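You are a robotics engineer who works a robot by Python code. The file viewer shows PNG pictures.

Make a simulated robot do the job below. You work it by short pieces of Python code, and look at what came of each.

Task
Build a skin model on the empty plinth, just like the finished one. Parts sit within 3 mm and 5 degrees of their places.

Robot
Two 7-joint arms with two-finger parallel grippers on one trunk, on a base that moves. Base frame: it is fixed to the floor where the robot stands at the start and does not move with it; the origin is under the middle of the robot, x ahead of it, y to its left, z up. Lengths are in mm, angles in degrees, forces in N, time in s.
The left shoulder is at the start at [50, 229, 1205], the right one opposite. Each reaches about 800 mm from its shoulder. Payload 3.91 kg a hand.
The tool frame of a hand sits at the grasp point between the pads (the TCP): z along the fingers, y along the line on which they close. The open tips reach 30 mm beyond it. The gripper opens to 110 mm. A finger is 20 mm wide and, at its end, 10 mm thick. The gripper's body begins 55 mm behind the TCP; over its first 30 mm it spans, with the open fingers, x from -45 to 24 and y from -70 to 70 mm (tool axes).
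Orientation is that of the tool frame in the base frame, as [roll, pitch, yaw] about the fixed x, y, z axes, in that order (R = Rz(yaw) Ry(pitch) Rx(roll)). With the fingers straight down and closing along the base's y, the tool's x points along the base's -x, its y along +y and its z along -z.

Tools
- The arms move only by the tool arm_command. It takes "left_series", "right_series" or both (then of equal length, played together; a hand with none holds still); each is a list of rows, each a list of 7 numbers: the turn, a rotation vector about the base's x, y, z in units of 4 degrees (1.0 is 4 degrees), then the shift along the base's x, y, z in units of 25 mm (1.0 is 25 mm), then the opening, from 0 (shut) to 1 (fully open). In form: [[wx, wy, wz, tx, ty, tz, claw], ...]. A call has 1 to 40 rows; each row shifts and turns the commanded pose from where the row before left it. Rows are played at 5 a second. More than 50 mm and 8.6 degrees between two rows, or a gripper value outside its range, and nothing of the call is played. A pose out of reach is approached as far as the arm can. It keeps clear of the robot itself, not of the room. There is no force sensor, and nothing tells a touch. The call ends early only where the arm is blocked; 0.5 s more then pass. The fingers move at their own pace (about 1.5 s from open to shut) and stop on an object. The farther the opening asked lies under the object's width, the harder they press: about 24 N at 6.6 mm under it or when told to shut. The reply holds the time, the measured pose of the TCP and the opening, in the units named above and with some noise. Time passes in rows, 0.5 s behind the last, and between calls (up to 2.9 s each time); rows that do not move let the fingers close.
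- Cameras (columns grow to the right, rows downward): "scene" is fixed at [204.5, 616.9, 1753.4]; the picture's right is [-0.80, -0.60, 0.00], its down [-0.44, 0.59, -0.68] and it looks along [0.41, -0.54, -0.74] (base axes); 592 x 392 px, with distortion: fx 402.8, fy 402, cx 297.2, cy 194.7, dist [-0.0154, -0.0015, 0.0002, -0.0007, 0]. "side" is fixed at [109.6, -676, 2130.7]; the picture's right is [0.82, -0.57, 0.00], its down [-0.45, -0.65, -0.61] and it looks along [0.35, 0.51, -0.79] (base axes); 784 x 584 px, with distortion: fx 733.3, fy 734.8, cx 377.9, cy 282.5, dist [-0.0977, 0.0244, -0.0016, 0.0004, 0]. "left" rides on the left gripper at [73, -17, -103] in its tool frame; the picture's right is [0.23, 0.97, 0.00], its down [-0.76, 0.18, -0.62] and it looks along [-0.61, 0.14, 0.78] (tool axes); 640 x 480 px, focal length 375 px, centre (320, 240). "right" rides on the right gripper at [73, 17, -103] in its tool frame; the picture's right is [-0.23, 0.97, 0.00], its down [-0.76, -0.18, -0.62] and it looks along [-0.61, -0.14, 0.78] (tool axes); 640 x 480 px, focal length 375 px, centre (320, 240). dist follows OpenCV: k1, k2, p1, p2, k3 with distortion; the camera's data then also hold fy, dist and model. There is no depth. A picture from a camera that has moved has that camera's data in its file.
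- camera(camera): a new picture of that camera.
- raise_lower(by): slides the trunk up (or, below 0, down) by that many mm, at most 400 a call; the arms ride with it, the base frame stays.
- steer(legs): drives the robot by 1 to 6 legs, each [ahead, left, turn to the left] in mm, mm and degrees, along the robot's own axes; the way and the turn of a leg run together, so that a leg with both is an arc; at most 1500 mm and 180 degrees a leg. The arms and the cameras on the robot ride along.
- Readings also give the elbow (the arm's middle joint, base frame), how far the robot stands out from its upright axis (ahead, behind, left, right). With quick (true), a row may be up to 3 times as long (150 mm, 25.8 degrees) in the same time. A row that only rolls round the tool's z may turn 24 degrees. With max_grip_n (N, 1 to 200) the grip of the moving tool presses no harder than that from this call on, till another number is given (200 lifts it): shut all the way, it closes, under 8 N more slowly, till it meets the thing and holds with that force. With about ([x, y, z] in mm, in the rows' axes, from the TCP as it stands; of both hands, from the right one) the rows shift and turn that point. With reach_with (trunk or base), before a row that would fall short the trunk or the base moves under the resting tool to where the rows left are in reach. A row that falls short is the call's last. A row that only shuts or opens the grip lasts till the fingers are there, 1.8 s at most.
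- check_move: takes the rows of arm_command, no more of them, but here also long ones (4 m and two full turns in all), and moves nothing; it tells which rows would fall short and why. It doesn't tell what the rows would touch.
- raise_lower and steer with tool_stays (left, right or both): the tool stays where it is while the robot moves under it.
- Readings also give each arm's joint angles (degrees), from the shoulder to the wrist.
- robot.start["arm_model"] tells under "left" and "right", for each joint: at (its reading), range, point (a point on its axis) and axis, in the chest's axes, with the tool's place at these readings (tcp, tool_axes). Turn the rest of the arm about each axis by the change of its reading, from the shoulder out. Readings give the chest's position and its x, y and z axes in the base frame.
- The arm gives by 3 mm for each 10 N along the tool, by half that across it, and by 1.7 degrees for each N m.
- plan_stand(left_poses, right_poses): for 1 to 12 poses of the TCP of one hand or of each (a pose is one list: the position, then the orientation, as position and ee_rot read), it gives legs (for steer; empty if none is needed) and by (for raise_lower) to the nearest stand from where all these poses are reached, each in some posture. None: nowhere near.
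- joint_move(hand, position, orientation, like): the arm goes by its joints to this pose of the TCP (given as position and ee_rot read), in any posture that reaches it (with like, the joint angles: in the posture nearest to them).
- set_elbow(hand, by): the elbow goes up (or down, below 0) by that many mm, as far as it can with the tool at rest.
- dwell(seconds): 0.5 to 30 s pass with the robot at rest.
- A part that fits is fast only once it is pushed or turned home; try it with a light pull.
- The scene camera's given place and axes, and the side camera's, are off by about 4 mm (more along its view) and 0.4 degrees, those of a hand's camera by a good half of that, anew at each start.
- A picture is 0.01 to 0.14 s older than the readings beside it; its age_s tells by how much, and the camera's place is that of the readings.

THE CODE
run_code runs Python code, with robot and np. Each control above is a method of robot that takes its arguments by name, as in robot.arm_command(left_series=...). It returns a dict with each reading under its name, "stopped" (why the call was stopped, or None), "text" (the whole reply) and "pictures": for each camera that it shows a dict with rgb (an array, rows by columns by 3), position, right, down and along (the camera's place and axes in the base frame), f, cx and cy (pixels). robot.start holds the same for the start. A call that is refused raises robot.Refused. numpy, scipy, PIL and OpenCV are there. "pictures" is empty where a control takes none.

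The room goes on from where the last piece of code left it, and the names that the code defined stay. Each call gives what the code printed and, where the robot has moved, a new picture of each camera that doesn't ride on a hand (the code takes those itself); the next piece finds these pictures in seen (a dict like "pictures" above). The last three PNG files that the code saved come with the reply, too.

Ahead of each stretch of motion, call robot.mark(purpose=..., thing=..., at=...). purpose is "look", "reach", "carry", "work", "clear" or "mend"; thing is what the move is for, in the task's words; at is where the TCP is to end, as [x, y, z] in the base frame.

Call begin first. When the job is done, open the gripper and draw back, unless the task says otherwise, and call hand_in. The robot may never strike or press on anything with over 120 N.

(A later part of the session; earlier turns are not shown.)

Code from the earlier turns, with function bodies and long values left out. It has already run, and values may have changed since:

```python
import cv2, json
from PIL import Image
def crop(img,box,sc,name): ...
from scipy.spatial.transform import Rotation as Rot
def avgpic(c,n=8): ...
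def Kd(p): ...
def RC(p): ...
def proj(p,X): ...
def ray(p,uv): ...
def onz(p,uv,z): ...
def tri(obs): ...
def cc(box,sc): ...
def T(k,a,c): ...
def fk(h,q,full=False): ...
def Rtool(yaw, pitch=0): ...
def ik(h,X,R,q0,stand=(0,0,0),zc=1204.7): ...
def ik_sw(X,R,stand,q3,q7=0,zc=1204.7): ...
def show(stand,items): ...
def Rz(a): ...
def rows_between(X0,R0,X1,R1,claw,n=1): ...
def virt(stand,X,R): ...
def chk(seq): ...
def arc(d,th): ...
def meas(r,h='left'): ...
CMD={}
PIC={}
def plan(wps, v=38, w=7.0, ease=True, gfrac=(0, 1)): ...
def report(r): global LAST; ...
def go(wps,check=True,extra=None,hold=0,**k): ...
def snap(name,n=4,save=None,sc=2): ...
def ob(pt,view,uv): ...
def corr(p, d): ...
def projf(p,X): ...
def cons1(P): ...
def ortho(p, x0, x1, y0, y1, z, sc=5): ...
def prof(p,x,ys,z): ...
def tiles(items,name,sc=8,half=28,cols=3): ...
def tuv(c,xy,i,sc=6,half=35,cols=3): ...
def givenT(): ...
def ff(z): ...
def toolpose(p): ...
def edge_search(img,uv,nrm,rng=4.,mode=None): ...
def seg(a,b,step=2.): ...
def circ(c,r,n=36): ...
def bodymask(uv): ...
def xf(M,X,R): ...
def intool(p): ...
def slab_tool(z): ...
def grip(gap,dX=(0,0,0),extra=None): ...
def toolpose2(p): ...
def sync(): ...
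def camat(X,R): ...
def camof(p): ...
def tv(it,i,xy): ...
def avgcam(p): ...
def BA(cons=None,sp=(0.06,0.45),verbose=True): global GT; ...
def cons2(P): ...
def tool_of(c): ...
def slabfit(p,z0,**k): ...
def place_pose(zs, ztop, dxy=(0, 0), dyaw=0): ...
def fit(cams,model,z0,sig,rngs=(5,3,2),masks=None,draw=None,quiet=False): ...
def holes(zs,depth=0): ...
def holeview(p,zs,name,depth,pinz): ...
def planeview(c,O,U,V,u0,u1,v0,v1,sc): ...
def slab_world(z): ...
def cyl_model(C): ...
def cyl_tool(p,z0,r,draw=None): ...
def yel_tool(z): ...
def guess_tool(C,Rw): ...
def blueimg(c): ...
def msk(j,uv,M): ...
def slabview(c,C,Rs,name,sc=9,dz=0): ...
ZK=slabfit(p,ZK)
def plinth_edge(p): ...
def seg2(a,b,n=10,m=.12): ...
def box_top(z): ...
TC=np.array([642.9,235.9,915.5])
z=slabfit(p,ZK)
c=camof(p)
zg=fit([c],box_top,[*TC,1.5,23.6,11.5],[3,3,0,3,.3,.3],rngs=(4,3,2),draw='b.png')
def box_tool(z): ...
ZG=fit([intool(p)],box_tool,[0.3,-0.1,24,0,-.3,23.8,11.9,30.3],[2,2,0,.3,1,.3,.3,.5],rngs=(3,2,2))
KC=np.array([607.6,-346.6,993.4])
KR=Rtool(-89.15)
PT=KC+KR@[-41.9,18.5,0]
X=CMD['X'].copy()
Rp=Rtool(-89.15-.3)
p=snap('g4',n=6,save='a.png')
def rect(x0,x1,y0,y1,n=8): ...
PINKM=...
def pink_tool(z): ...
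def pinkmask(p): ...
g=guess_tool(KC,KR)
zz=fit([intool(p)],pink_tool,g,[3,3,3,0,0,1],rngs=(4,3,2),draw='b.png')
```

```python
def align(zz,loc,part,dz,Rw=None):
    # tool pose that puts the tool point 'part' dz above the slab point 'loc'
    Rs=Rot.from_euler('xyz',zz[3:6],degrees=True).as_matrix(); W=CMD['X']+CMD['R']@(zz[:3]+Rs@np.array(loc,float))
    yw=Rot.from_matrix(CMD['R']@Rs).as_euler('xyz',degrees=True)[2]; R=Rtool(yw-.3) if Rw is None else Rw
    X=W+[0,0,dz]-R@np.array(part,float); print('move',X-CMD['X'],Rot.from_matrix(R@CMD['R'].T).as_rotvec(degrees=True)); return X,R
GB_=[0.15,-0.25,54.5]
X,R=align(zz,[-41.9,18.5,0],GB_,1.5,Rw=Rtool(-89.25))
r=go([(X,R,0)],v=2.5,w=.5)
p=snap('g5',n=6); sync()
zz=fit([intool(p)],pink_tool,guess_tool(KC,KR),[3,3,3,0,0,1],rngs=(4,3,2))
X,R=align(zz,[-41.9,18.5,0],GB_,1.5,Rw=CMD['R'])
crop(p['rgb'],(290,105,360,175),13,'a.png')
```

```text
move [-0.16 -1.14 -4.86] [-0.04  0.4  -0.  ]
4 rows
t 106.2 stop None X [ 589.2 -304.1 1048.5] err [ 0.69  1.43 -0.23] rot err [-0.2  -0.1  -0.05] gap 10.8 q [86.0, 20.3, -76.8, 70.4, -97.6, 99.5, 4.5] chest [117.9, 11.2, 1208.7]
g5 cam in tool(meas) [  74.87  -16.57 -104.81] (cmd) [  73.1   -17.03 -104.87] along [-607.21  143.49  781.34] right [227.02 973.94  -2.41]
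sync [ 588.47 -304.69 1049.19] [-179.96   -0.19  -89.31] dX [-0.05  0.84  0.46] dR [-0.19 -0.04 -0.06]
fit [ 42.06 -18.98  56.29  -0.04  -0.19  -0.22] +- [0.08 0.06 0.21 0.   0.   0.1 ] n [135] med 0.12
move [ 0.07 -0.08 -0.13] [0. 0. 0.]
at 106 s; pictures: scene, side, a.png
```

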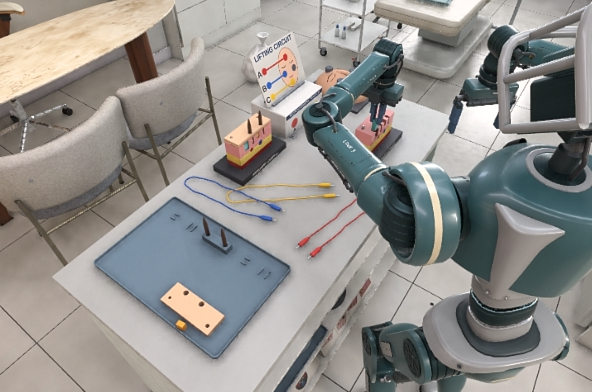

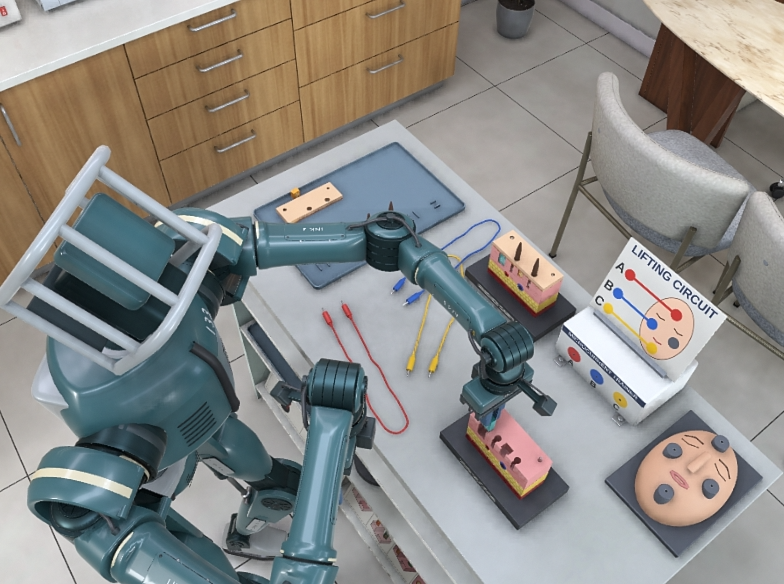

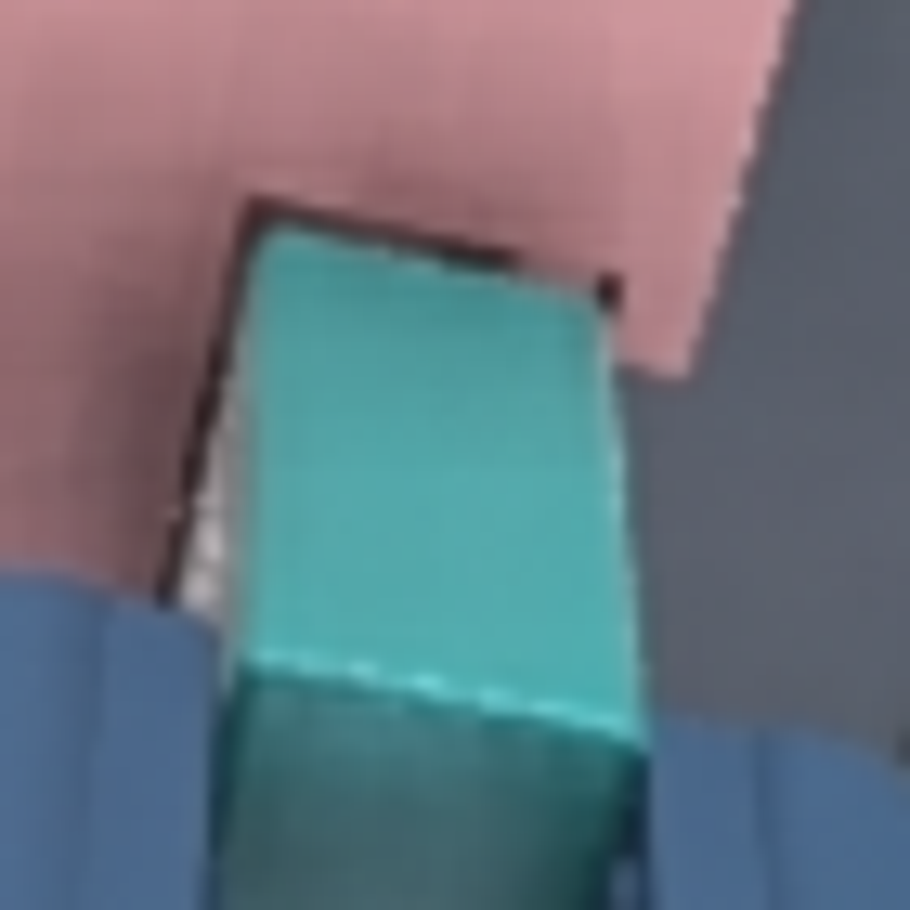

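```python
def cmpcrop(a,b,box,sc,name):
    x0,y0,x1,y1=box; Image.fromarray(np.hstack([cv2.resize(PIC[n]['rgb'][y0:y1,x0:x1],None,fx=sc,fy=sc,interpolation=cv2.INTER_CUBIC) for n in(a,b)])).save(name)
r=go([(CMD['X']+[0,0,-7],None,0)],v=3)
p=snap('g6',n=4); sync()
zz=fit([intool(p)],pink_tool,guess_tool(KC,KR),[3,3,3,0,0,1],rngs=(4,3,2))
X,R=align(zz,[-41.9,18.5,0],GB_,-23.7,Rw=CMD['R'])
cmpcrop('g5','g6',(285,105,365,220),8,'a.png')
```

```text
5 rows
t 107.5 stop None X [ 589.1 -305.2 1042.7] err [ 0.63 -0.51  0.51] rot err [-0.   -0.06  0.01] gap 10.8 q [85.4, 20.3, -77.1, 70.4, -97.9, 98.9, 4.4] chest [117.9, 11.2, 1208.7]
g6 cam in tool(meas) [  73.38  -17.59 -104.21] (cmd) [  73.89  -18.13 -104.75] along [-606.21  143.2   782.24] right [228.42 973.56  -1.2 ]
sync [ 588.89 -305.11 1043.04] [-179.92   -0.22  -89.27] dX [ 0.42 -0.42  0.85] dR [-0.03 -0.04  0.04]
fit [ 42.15 -18.78  50.05  -0.08  -0.22  -0.26] +- [0.08 0.05 0.18 0.   0.   0.08] n [137] med 0.12
move [ -0.17  -0.17 -19.06] [0. 0. 0.]
at 108 s; pictures: scene, side, a.png
```

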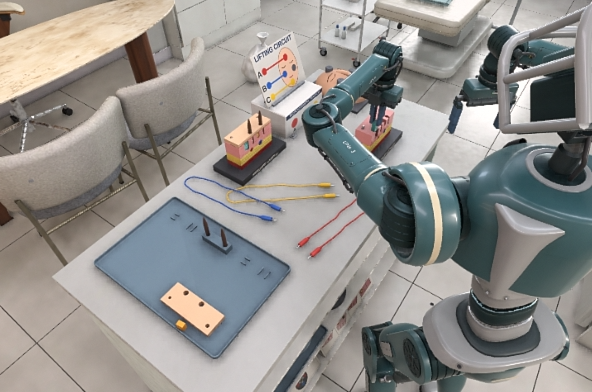

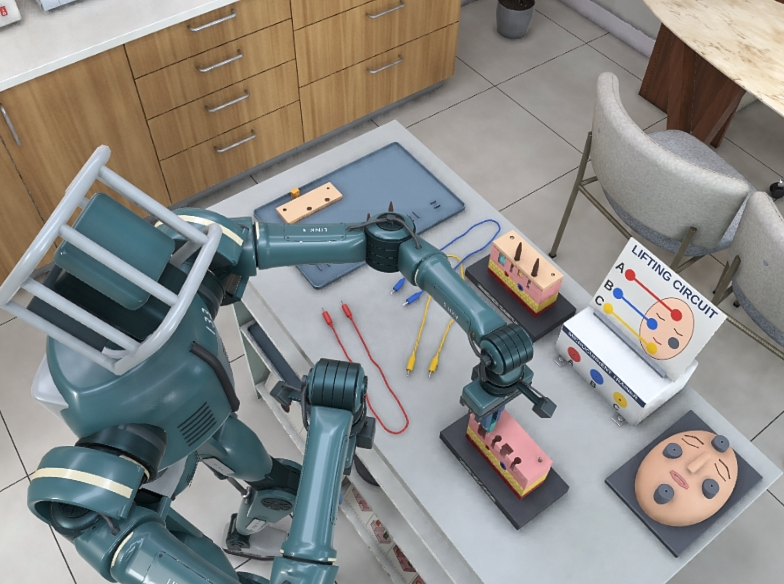

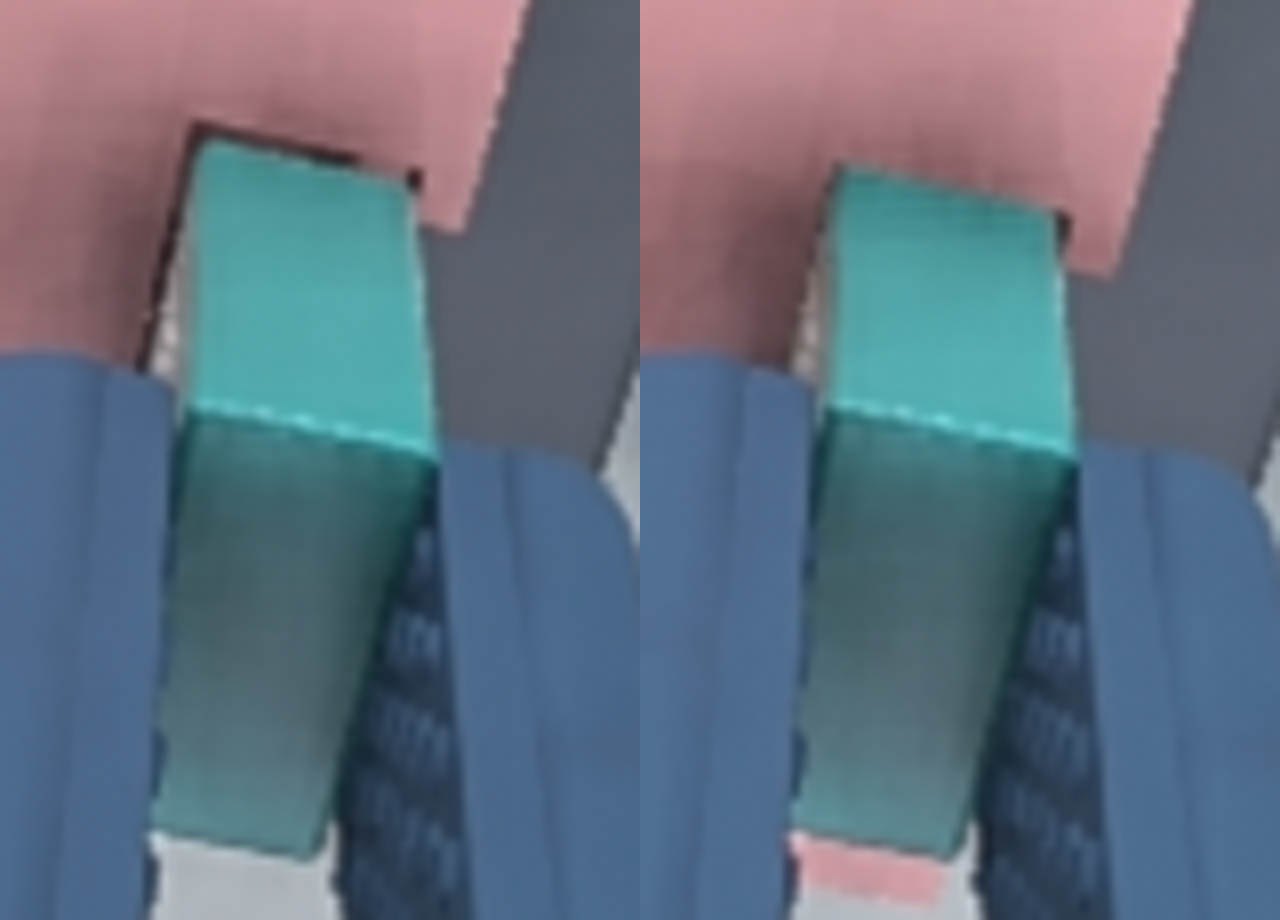

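```python
r=go([(X,None,0)],v=6)
p=snap('g7',n=4); sync()
zz=fit([intool(p)],pink_tool,guess_tool(KC,KR),[3,3,3,0,0,1],rngs=(4,3,2))
robot.mark(purpose='clear',thing='teal sweat gland of the skin model',at=[589,-300,1060])
r=grip(20)
p=snap('g8',n=4)
cmpcrop('g7','g8',(275,115,375,240),7,'a.png')
```

```text
6 rows
t 108.9 stop None X [ 589.8 -305.5 1023.6] err [ 1.08 -0.22 -0.38] rot err [ 0.02 -0.02 -0.03] gap 10.8 q [83.7, 20.5, -77.9, 70.6, -98.9, 97.0, 4.4] chest [117.9, 11.2, 1208.7]
g7 cam in tool(meas) [  72.37  -16.4  -104.22] (cmd) [  72.65  -17.41 -103.81] along [-607.12  143.59  781.54] right [226.92 973.94  -2.51]
sync [ 588.96 -304.85 1023.98] [-179.96   -0.2   -89.31] dX [ 0.24  0.43 -0.  ] dR [ 0.02  0.04 -0.04]
fit [ 42.15 -18.79  30.99  -0.04  -0.2   -0.36] +- [0.08 0.05 0.15 0.   0.   0.08] n [139] med 0.15
t 109.5 stop None X [ 589.7 -305.5 1023.4] err [ 0.74 -0.65 -0.58] rot err [ 0.   -0.06  0.01] gap 20.1 q [83.6, 20.5, -77.9, 70.6, -98.9, 97.0, 4.4] chest [117.9, 11.2, 1208.7]
g8 cam in tool(meas) [  72.37  -16.4  -104.22] (cmd) [  73.02  -17.04 -103.65] along [-606.81  143.4   781.74] right [227.02 973.94  -2.41]
at 110 s; pictures: scene, side, a.png
```

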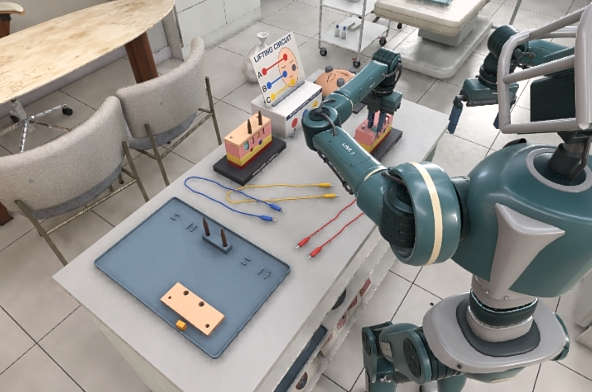

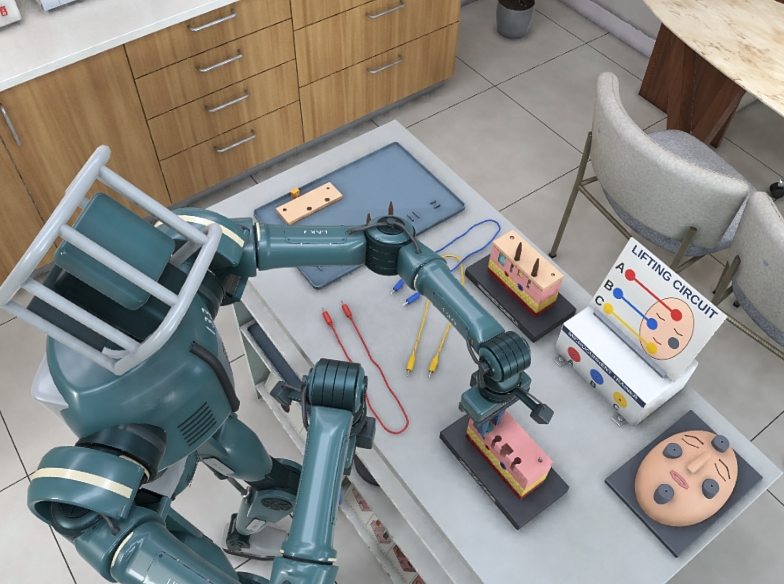

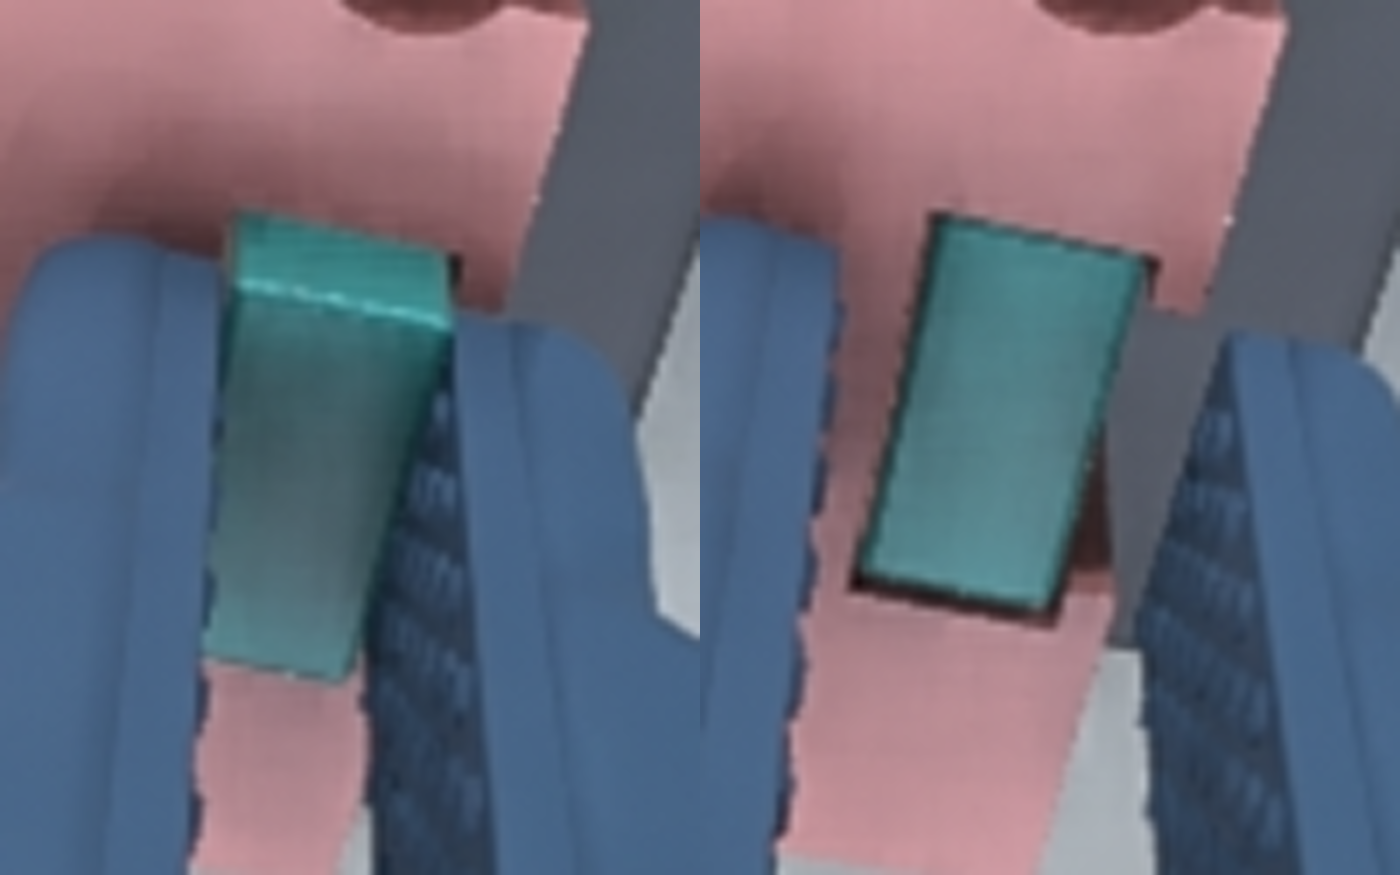

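```python
X=CMD['X'].copy(); OC=np.array([641,453.2,904.3])
robot.mark(purpose='reach',thing='orange sebaceous gland of the skin model',at=[641,453,929.5])
r=go([(X+[0,0,22],None,22),(X+[2,60,40],Rtool(-83),24),((635,370,1020),Rtool(2),28),(OC+[0,-5,78],Rtool(9),28),(OC+[0,0,46],Rtool(9),28)],v=42)
p=snap('o1',n=4,save='a.png'); sync()
c=camof(p); zo=fit([c],box_top,[*OC,9,17.8,11.5],[3,3,0,5,.3,.3],rngs=(4,3,2),draw='b.png')
```

```text
23 rows
t 114.6 stop None X [640.7 453.4 949.9] err [-0.3  0.2 -0.4] rot err [-0.33  0.15 -0.2 ] gap 27.9 q [83.2, 131.6, -101.3, 90.3, -85.1, 73.8, 11.1] chest [117.9, 11.9, 1203.3]
o1 cam in tool(meas) [  73.29  -15.68 -102.94] (cmd) [  73.44  -16.21 -102.2 ] along [-607.19  141.92  781.88] right [227.59 973.8   -0.1 ]
sync [640.67 452.3  949.64] [179.71   0.2    8.8 ] dX [-0.33 -0.9  -0.66] dR [-0.32  0.16 -0.2 ]
fit [642.22 451.86 904.3    9.45  17.86  11.72] +- [0.1  0.1  0.   1.03 0.16 0.16] n [40] med 0.17
at 115 s; pictures: scene, side, a.png, b.png
```

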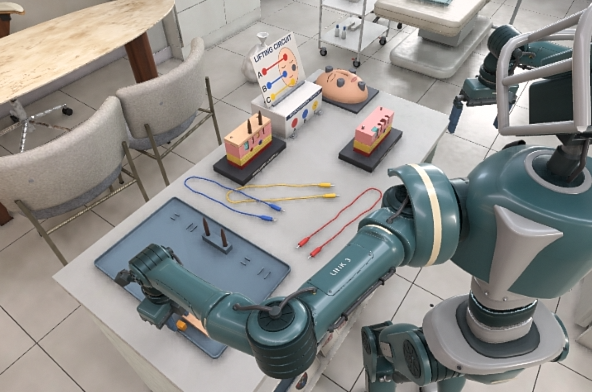

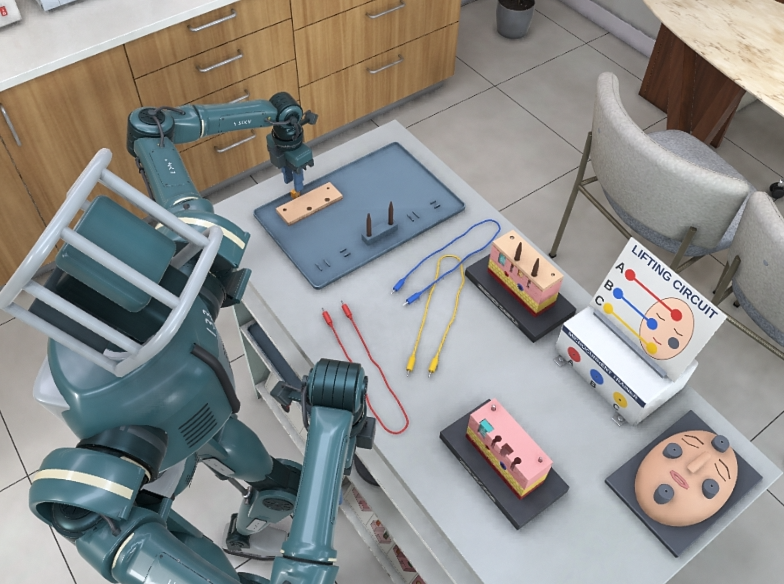

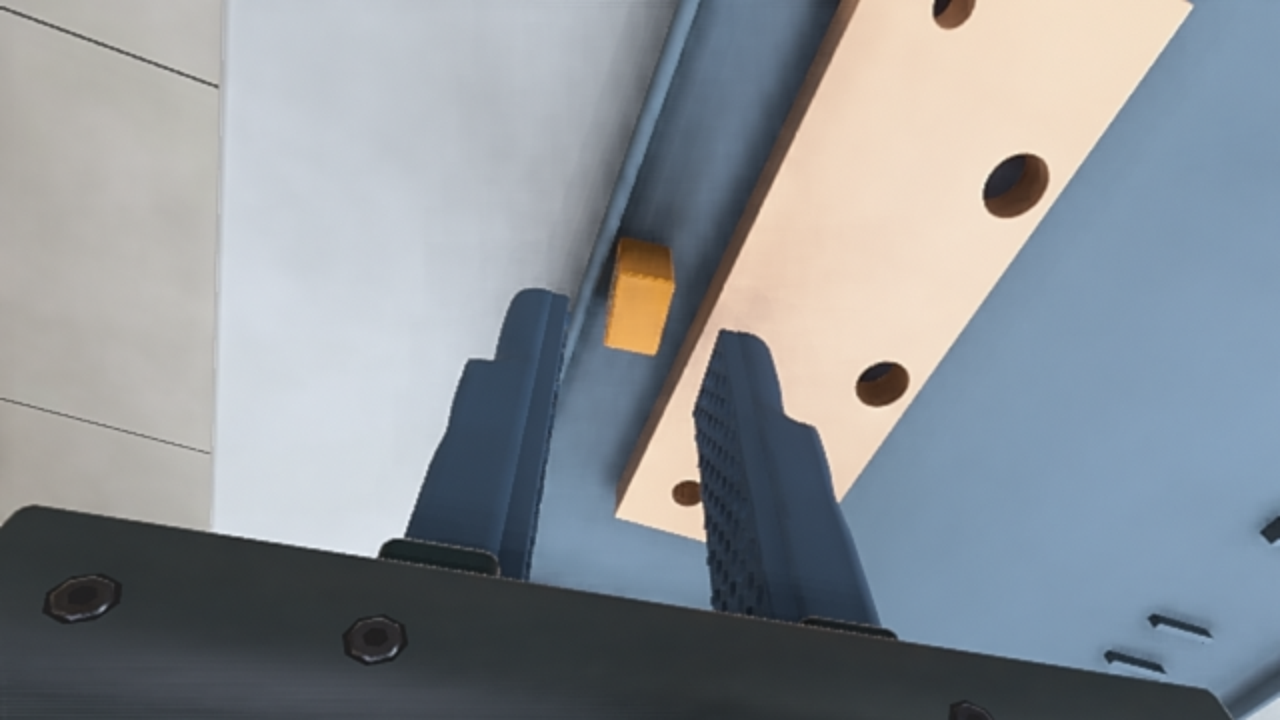

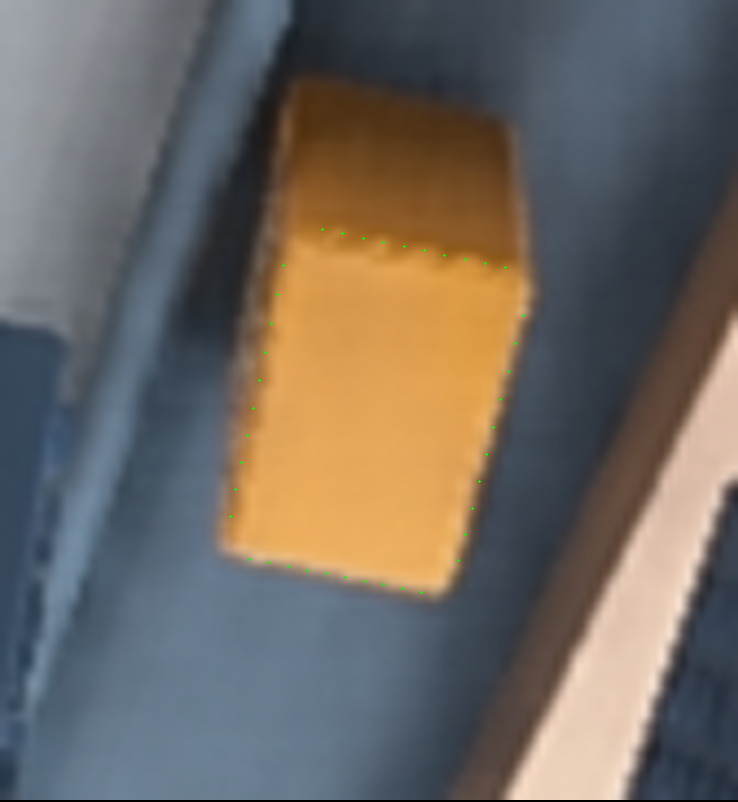

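```python
def skin_world(z):
    x,y,h,yaw=z
    M=np.vstack([seg((-75,-28,0),(75,-28,0)),seg((-75,28,0),(75,28,0)),seg((75,-28,0),(75,28,0)),seg((-75,-28,0),(-75,28,0)),circ((60,-12,0),3.7),circ((-60,-12,0),4.6),circ((-11.9,18.5,0),6.1),circ((38,18.5,0),6.1)])
    return xf(M,np.array([x,y,h]),Rtool(yaw))
zs=fit([c],skin_world,[653.9,407,897.1,1.3],[3,3,3,1],rngs=(5,3,2),draw='b.png')
r=go([((zo[0],zo[1],929.4+(zs[2]-897.1)*.5),Rtool(9.3),20)],v=10)
p=snap('o2',n=4,save='a.png'); sync()
g=CMD['R'].T@(zo[:3]-CMD['X']); print(g)
zo2=fit([intool(p)],box_tool,[*g,0,0,17.9,11.9,19.5],[2,2,0,.3,1,.3,.3,1],rngs=(4,3,2),draw='c.png')
```

```text
fit [655.16 407.71 896.8    1.27] +- [0.07 0.06 0.12 0.04] n [271] med 0.14
5 rows
t 115.8 stop None X [642.5 452.  930.7] err [0.28 0.14 1.45] rot err [ 0.02 -0.1  -0.2 ] gap 20.5 q [84.1, 130.4, -104.9, 89.6, -85.7, 70.5, 11.8] chest [117.9, 12.0, 1203.4]
o2 cam in tool(meas) [  72.65  -16.85 -101.77] (cmd) [  72.83  -16.69 -103.35] along [-608.96  143.21  780.14] right [226.92 973.95  -1.7 ]
sync [641.96 451.32 929.95] [179.95  -0.03   9.08] dX [-0.26 -0.54  0.7 ] dR [-0.05 -0.04 -0.22]
[ 0.33 -0.52 25.65]
fit [ 0.27 -0.58 25.65 -0.03 -1.   17.89 12.13 19.23] +- [0.1  0.07 0.   0.29 0.55 0.17 0.12 0.44] n [78] med 0.2
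at 116 s; pictures: scene, side, b.png, a.png, c.png
```

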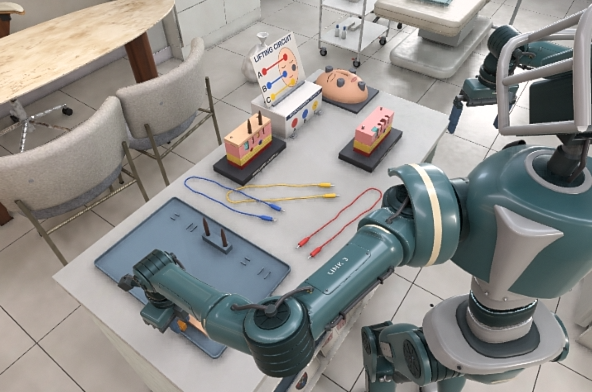

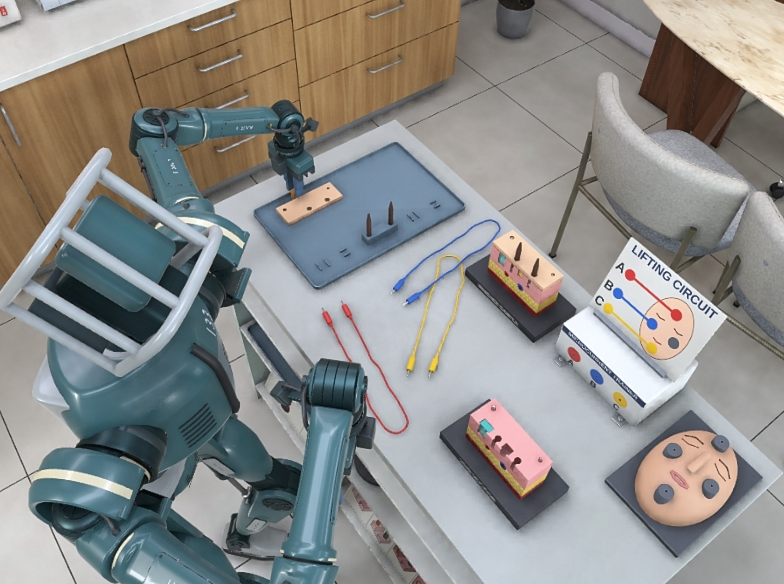

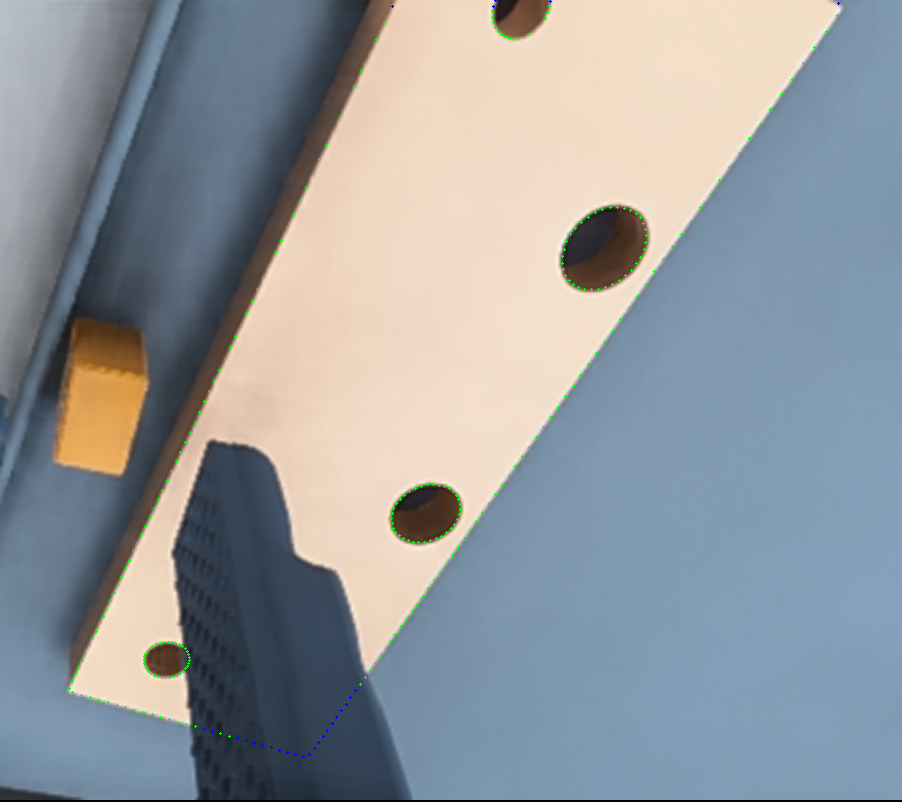

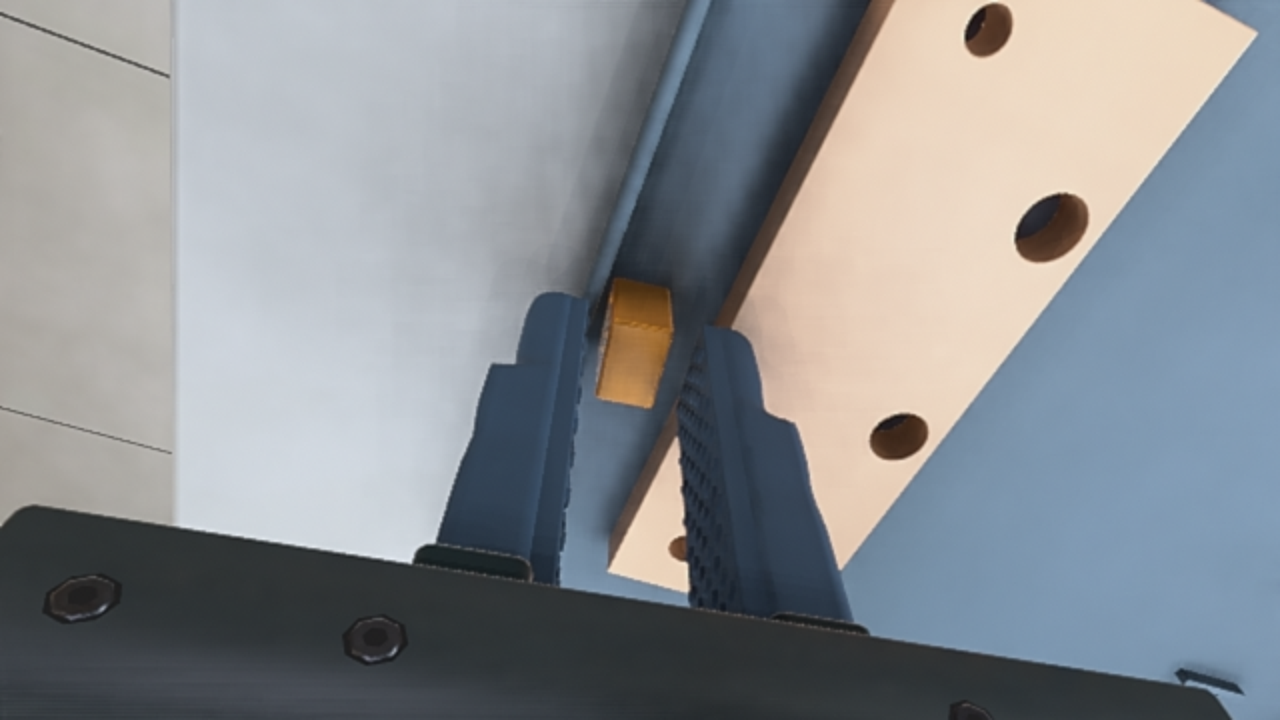

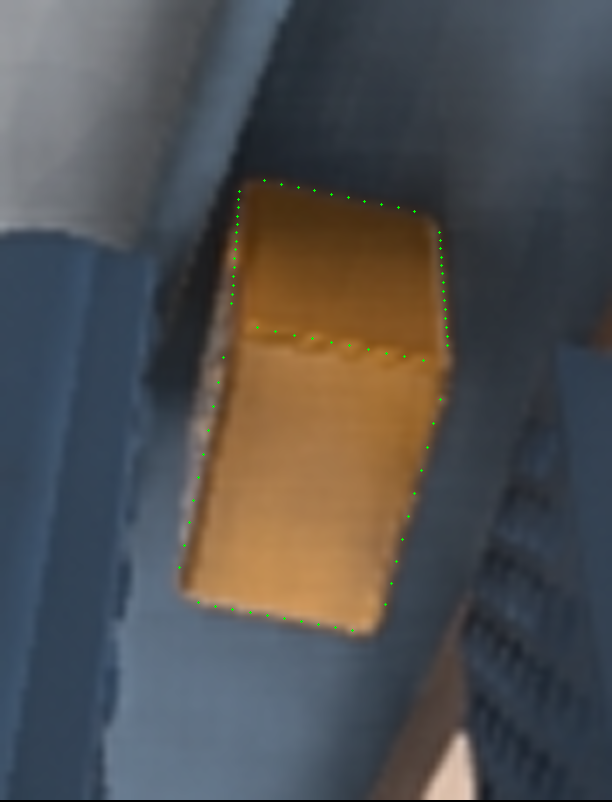

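```python
zs2=fit([camof(PIC['o2'])],skin_world,zs,[3,3,3,1],rngs=(4,3,2)); print('skin top in tool',CMD['X'][2]-zs2[2])
r=grip(0,dX=np.array([0,.3,-.8]))
p=snap('o3',n=4); sync()
zs3=fit([camof(p)],skin_world,zs,[3,3,3,1],rngs=(4,3,2)); zb_=CMD['X'][2]-zs3[2]+11.8; print('floor in tool',zb_)
ZO=fit([intool(p)],box_tool,[0.3,-0.2,zb_-19.3,0,-.3,17.9,11.9,19.3],[2,2,0,.3,1,.3,.3,.5],rngs=(3,2,2))
assert 9.5<r['left_finger_gap']<12.5
PO=KC+KR@[12.1,18.5,0]; print(PO)
robot.mark(purpose='carry',thing='orange sebaceous gland of the skin model',at=[float(PO[0]),float(PO[1]),1024])
X=CMD['X'].copy(); Rp=Rtool(-89.25)
r=go([(X+[0,0,40],None,0),((630,300,1040),Rtool(-2),0),(PO+[1,60,74],Rp,0),(PO+[0,0,zb_+5],Rp,0)],v=40)
p=snap('o4',n=6,save='a.png'); sync()
zz=fit([intool(p)],pink_tool,guess_tool(KC,KR),[3,3,3,0,0,1],rngs=(4,3,2),draw='b.png')
ZO2=fit([intool(p)],box_tool,ZO,[2,2,0,.3,1,.3,.3,.5],rngs=(3,2,2),draw='c.png')
```

```text
fit [655.32 407.57 897.05   1.24] +- [0.04 0.06 0.09 0.04] n [278] med 0.15
skin top in tool 32.9025337399263
t 116.5 stop None X [643.4 453.5 928.2] err [ 1.44  1.88 -0.95] rot err [0.13 0.15 0.42] gap 11.1 q [83.9, 130.2, -105.0, 89.5, -85.9, 70.5, 12.3] chest [117.8, 12.0, 1203.4]
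o3 cam in tool(meas) [  71.51  -14.75 -103.9 ] (cmd) [  73.35  -16.63 -102.83] along [-606.53  140.44  782.52] right [226.65 974.07   0.8 ]
sync [642.61 451.89 928.36] [-179.86    0.07    9.47] dX [ 0.65  0.27 -0.79] dR [0.18 0.14 0.39]
fit [655.54 407.63 896.25   1.22] +- [0.04 0.07 0.11 0.04] n [262] med 0.19
floor in tool 43.91569446607052
fit [-0.76 -0.19 24.62  0.15  0.07 17.72 11.73 19.66] +- [0.09 0.11 0.   0.28 0.67 0.15 0.13 0.33] n [72] med 0.21
[ 589.28 -358.97  993.4 ]
25 rows
t 121.9 stop None X [ 588.  -357.5 1042.9] err [-1.28  1.47  0.58] rot err [-0.2  -0.2  -0.15] gap 11.1 q [88.1, 8.5, -80.0, 51.6, -97.7, 96.3, -2.3] chest [119.2, 10.9, 1209.1]
o4 cam in tool(meas) [  75.43  -15.98 -103.68] (cmd) [  73.62  -14.16 -104.58] along [-606.42  141.02  782.6 ] right [226.   974.13  -0.31]
sync [ 587.13 -358.43 1042.96] [-179.79   -0.23  -89.44] dX [-2.15  0.55  0.64] dR [-0.23 -0.21 -0.19]
fit [-10.76 -19.94  49.98  -0.21  -0.23  -0.56] +- [0.09 0.04 0.17 0.   0.   0.05] n [175] med 0.15
fit [-0.78 -0.3  24.62  0.26  0.34 17.68 11.76 19.92] +- [0.09 0.12 0.   0.28 0.7  0.16 0.14 0.32] n [70] med 0.22
at 122 s; pictures: scene, side, a.png, b.png, c.png
```

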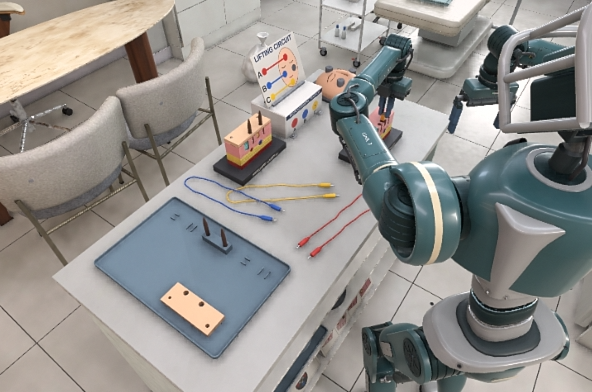

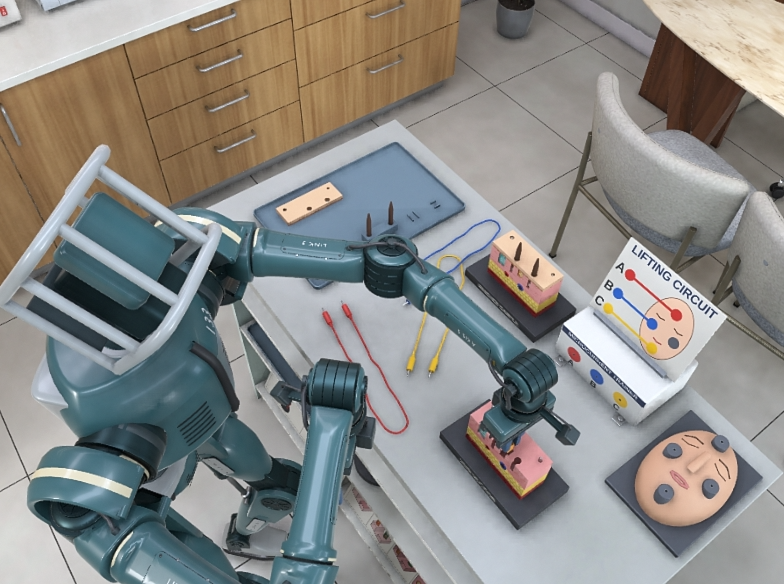

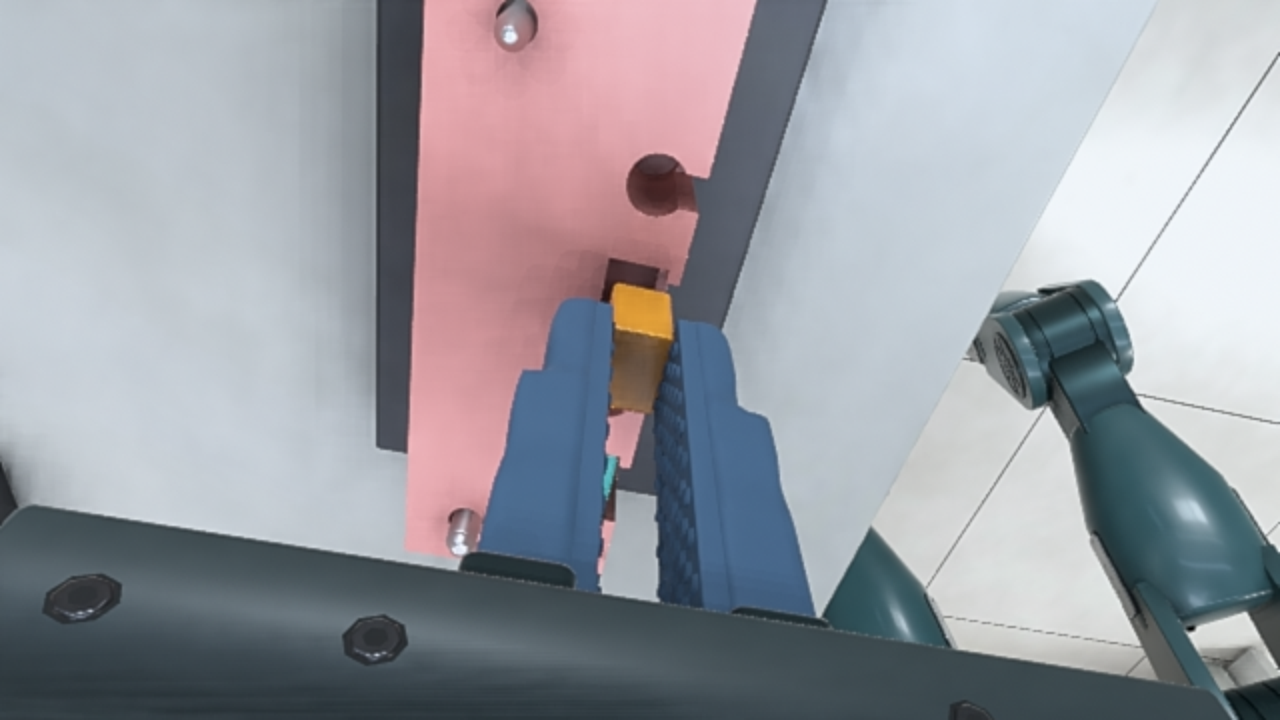

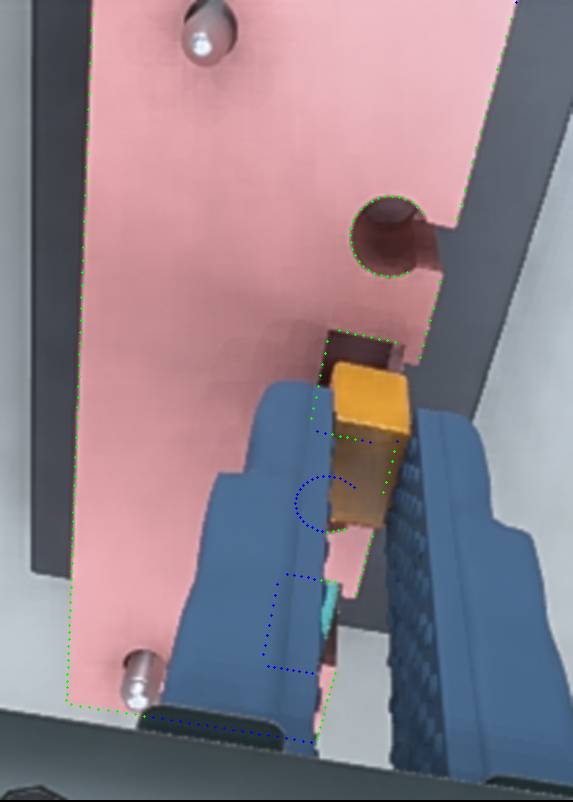

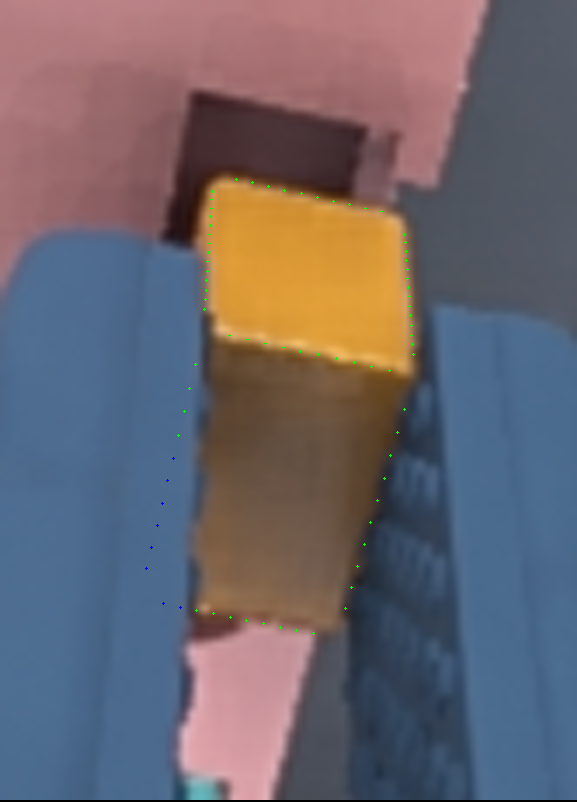

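```python
OB_=[-0.7,-0.25,44.3]
X,R=align(zz,[12.1,18.5,0],OB_,1.5,Rw=Rtool(-89.2))
r=go([(X,R,0)],v=2.5,w=.5)
p=snap('o5',n=6); sync()
zz=fit([intool(p)],pink_tool,guess_tool(KC,KR),[3,3,3,0,0,1],rngs=(4,3,2))
X,R=align(zz,[12.1,18.5,0],OB_,1.5,Rw=CMD['R'])
crop(p['rgb'],(285,120,355,190),13,'a.png')
```

```text
move [ 1.52 -2.41 -4.15] [0.23 0.21 0.24]
5 rows
t 123.2 stop None X [ 591.6 -361.2 1039.6] err [ 2.94 -0.37  0.79] rot err [0.2 0.1 0.2] gap 11.1 q [87.9, 7.5, -80.1, 49.2, -97.8, 96.0, -3.1] chest [119.2, 11.0, 1209.1]
o5 cam in tool(meas) [  72.93  -15.64 -102.98] (cmd) [  73.64  -19.02 -103.49] along [-604.94  140.65  783.66] right [227.34 973.82   0.71]
sync [ 590.58 -360.98 1039.24] [179.95   0.12 -89.  ] dX [ 1.92 -0.15  0.43] dR [0.12 0.05 0.2 ]
fit [-13.16 -17.68  45.92   0.05   0.12  -0.05] +- [0.1  0.04 0.17 0.   0.   0.05] n [170] med 0.12
move [-1.07  0.32 -0.11] [0. 0. 0.]
at 123 s; pictures: scene, side, a.png
```

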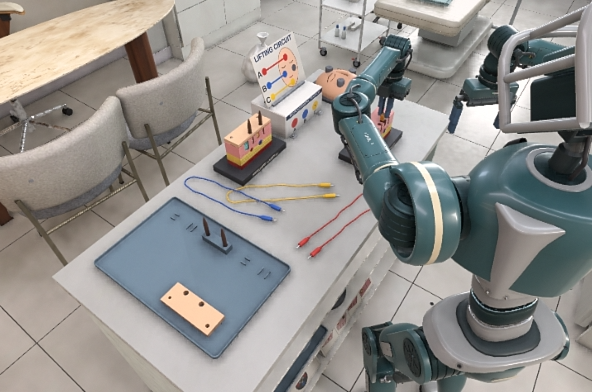

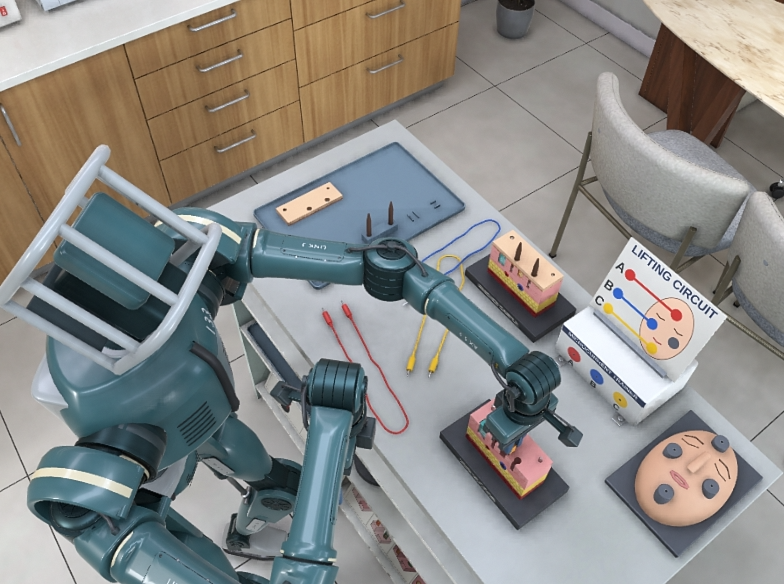

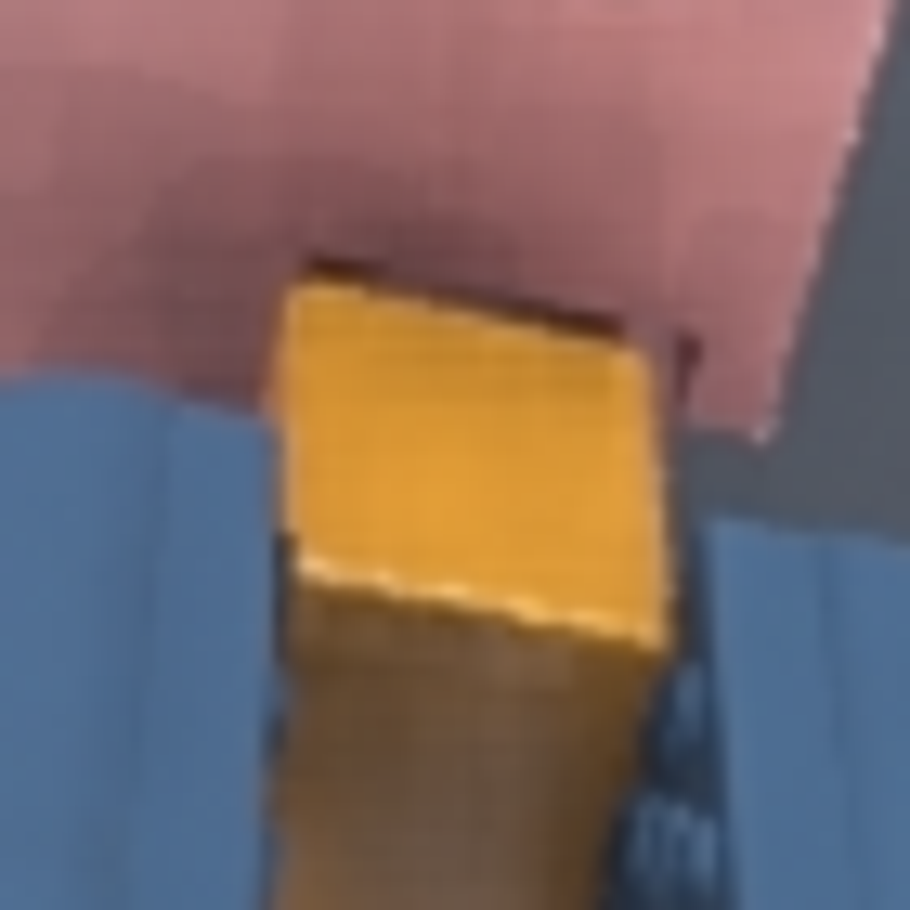

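```python
r=go([(CMD['X']+[-.7,.25,-.6],None,0)],v=2.5,w=.5)
p=snap('o6',n=6); sync()
zz=fit([intool(p)],pink_tool,guess_tool(KC,KR),[3,3,3,0,0,1],rngs=(4,3,2))
X,R=align(zz,[12.1,18.5,0],OB_,1.0,Rw=CMD['R'])
crop(p['rgb'],(285,120,355,190),13,'a.png')
```

```text
1 rows
t 123.9 stop None X [ 590.1 -360.3 1038.2] err [ 0.22  0.43 -0.44] rot err [-0.02  0.05  0.  ] gap 11.1 q [87.8, 7.7, -80.2, 49.8, -97.8, 95.9, -2.8] chest [119.2, 10.9, 1209.1]
o6 cam in tool(meas) [  74.03  -17.13 -103.16] (cmd) [  73.57  -17.46 -102.73] along [-606.71  140.64  782.41] right [227.74 973.62   1.6 ]
sync [ 589.83 -360.5  1038.01] [179.96   0.09 -88.99] dX [-0.05  0.23 -0.63] dR [-0.03 -0.01  0.01]
fit [-13.18 -19.08  44.76   0.04   0.09  -0.11] +- [0.1  0.04 0.17 0.   0.   0.05] n [167] med 0.13
move [0.35 0.35 0.55] [0. 0. 0.]
at 124 s; pictures: scene, side, a.png
```

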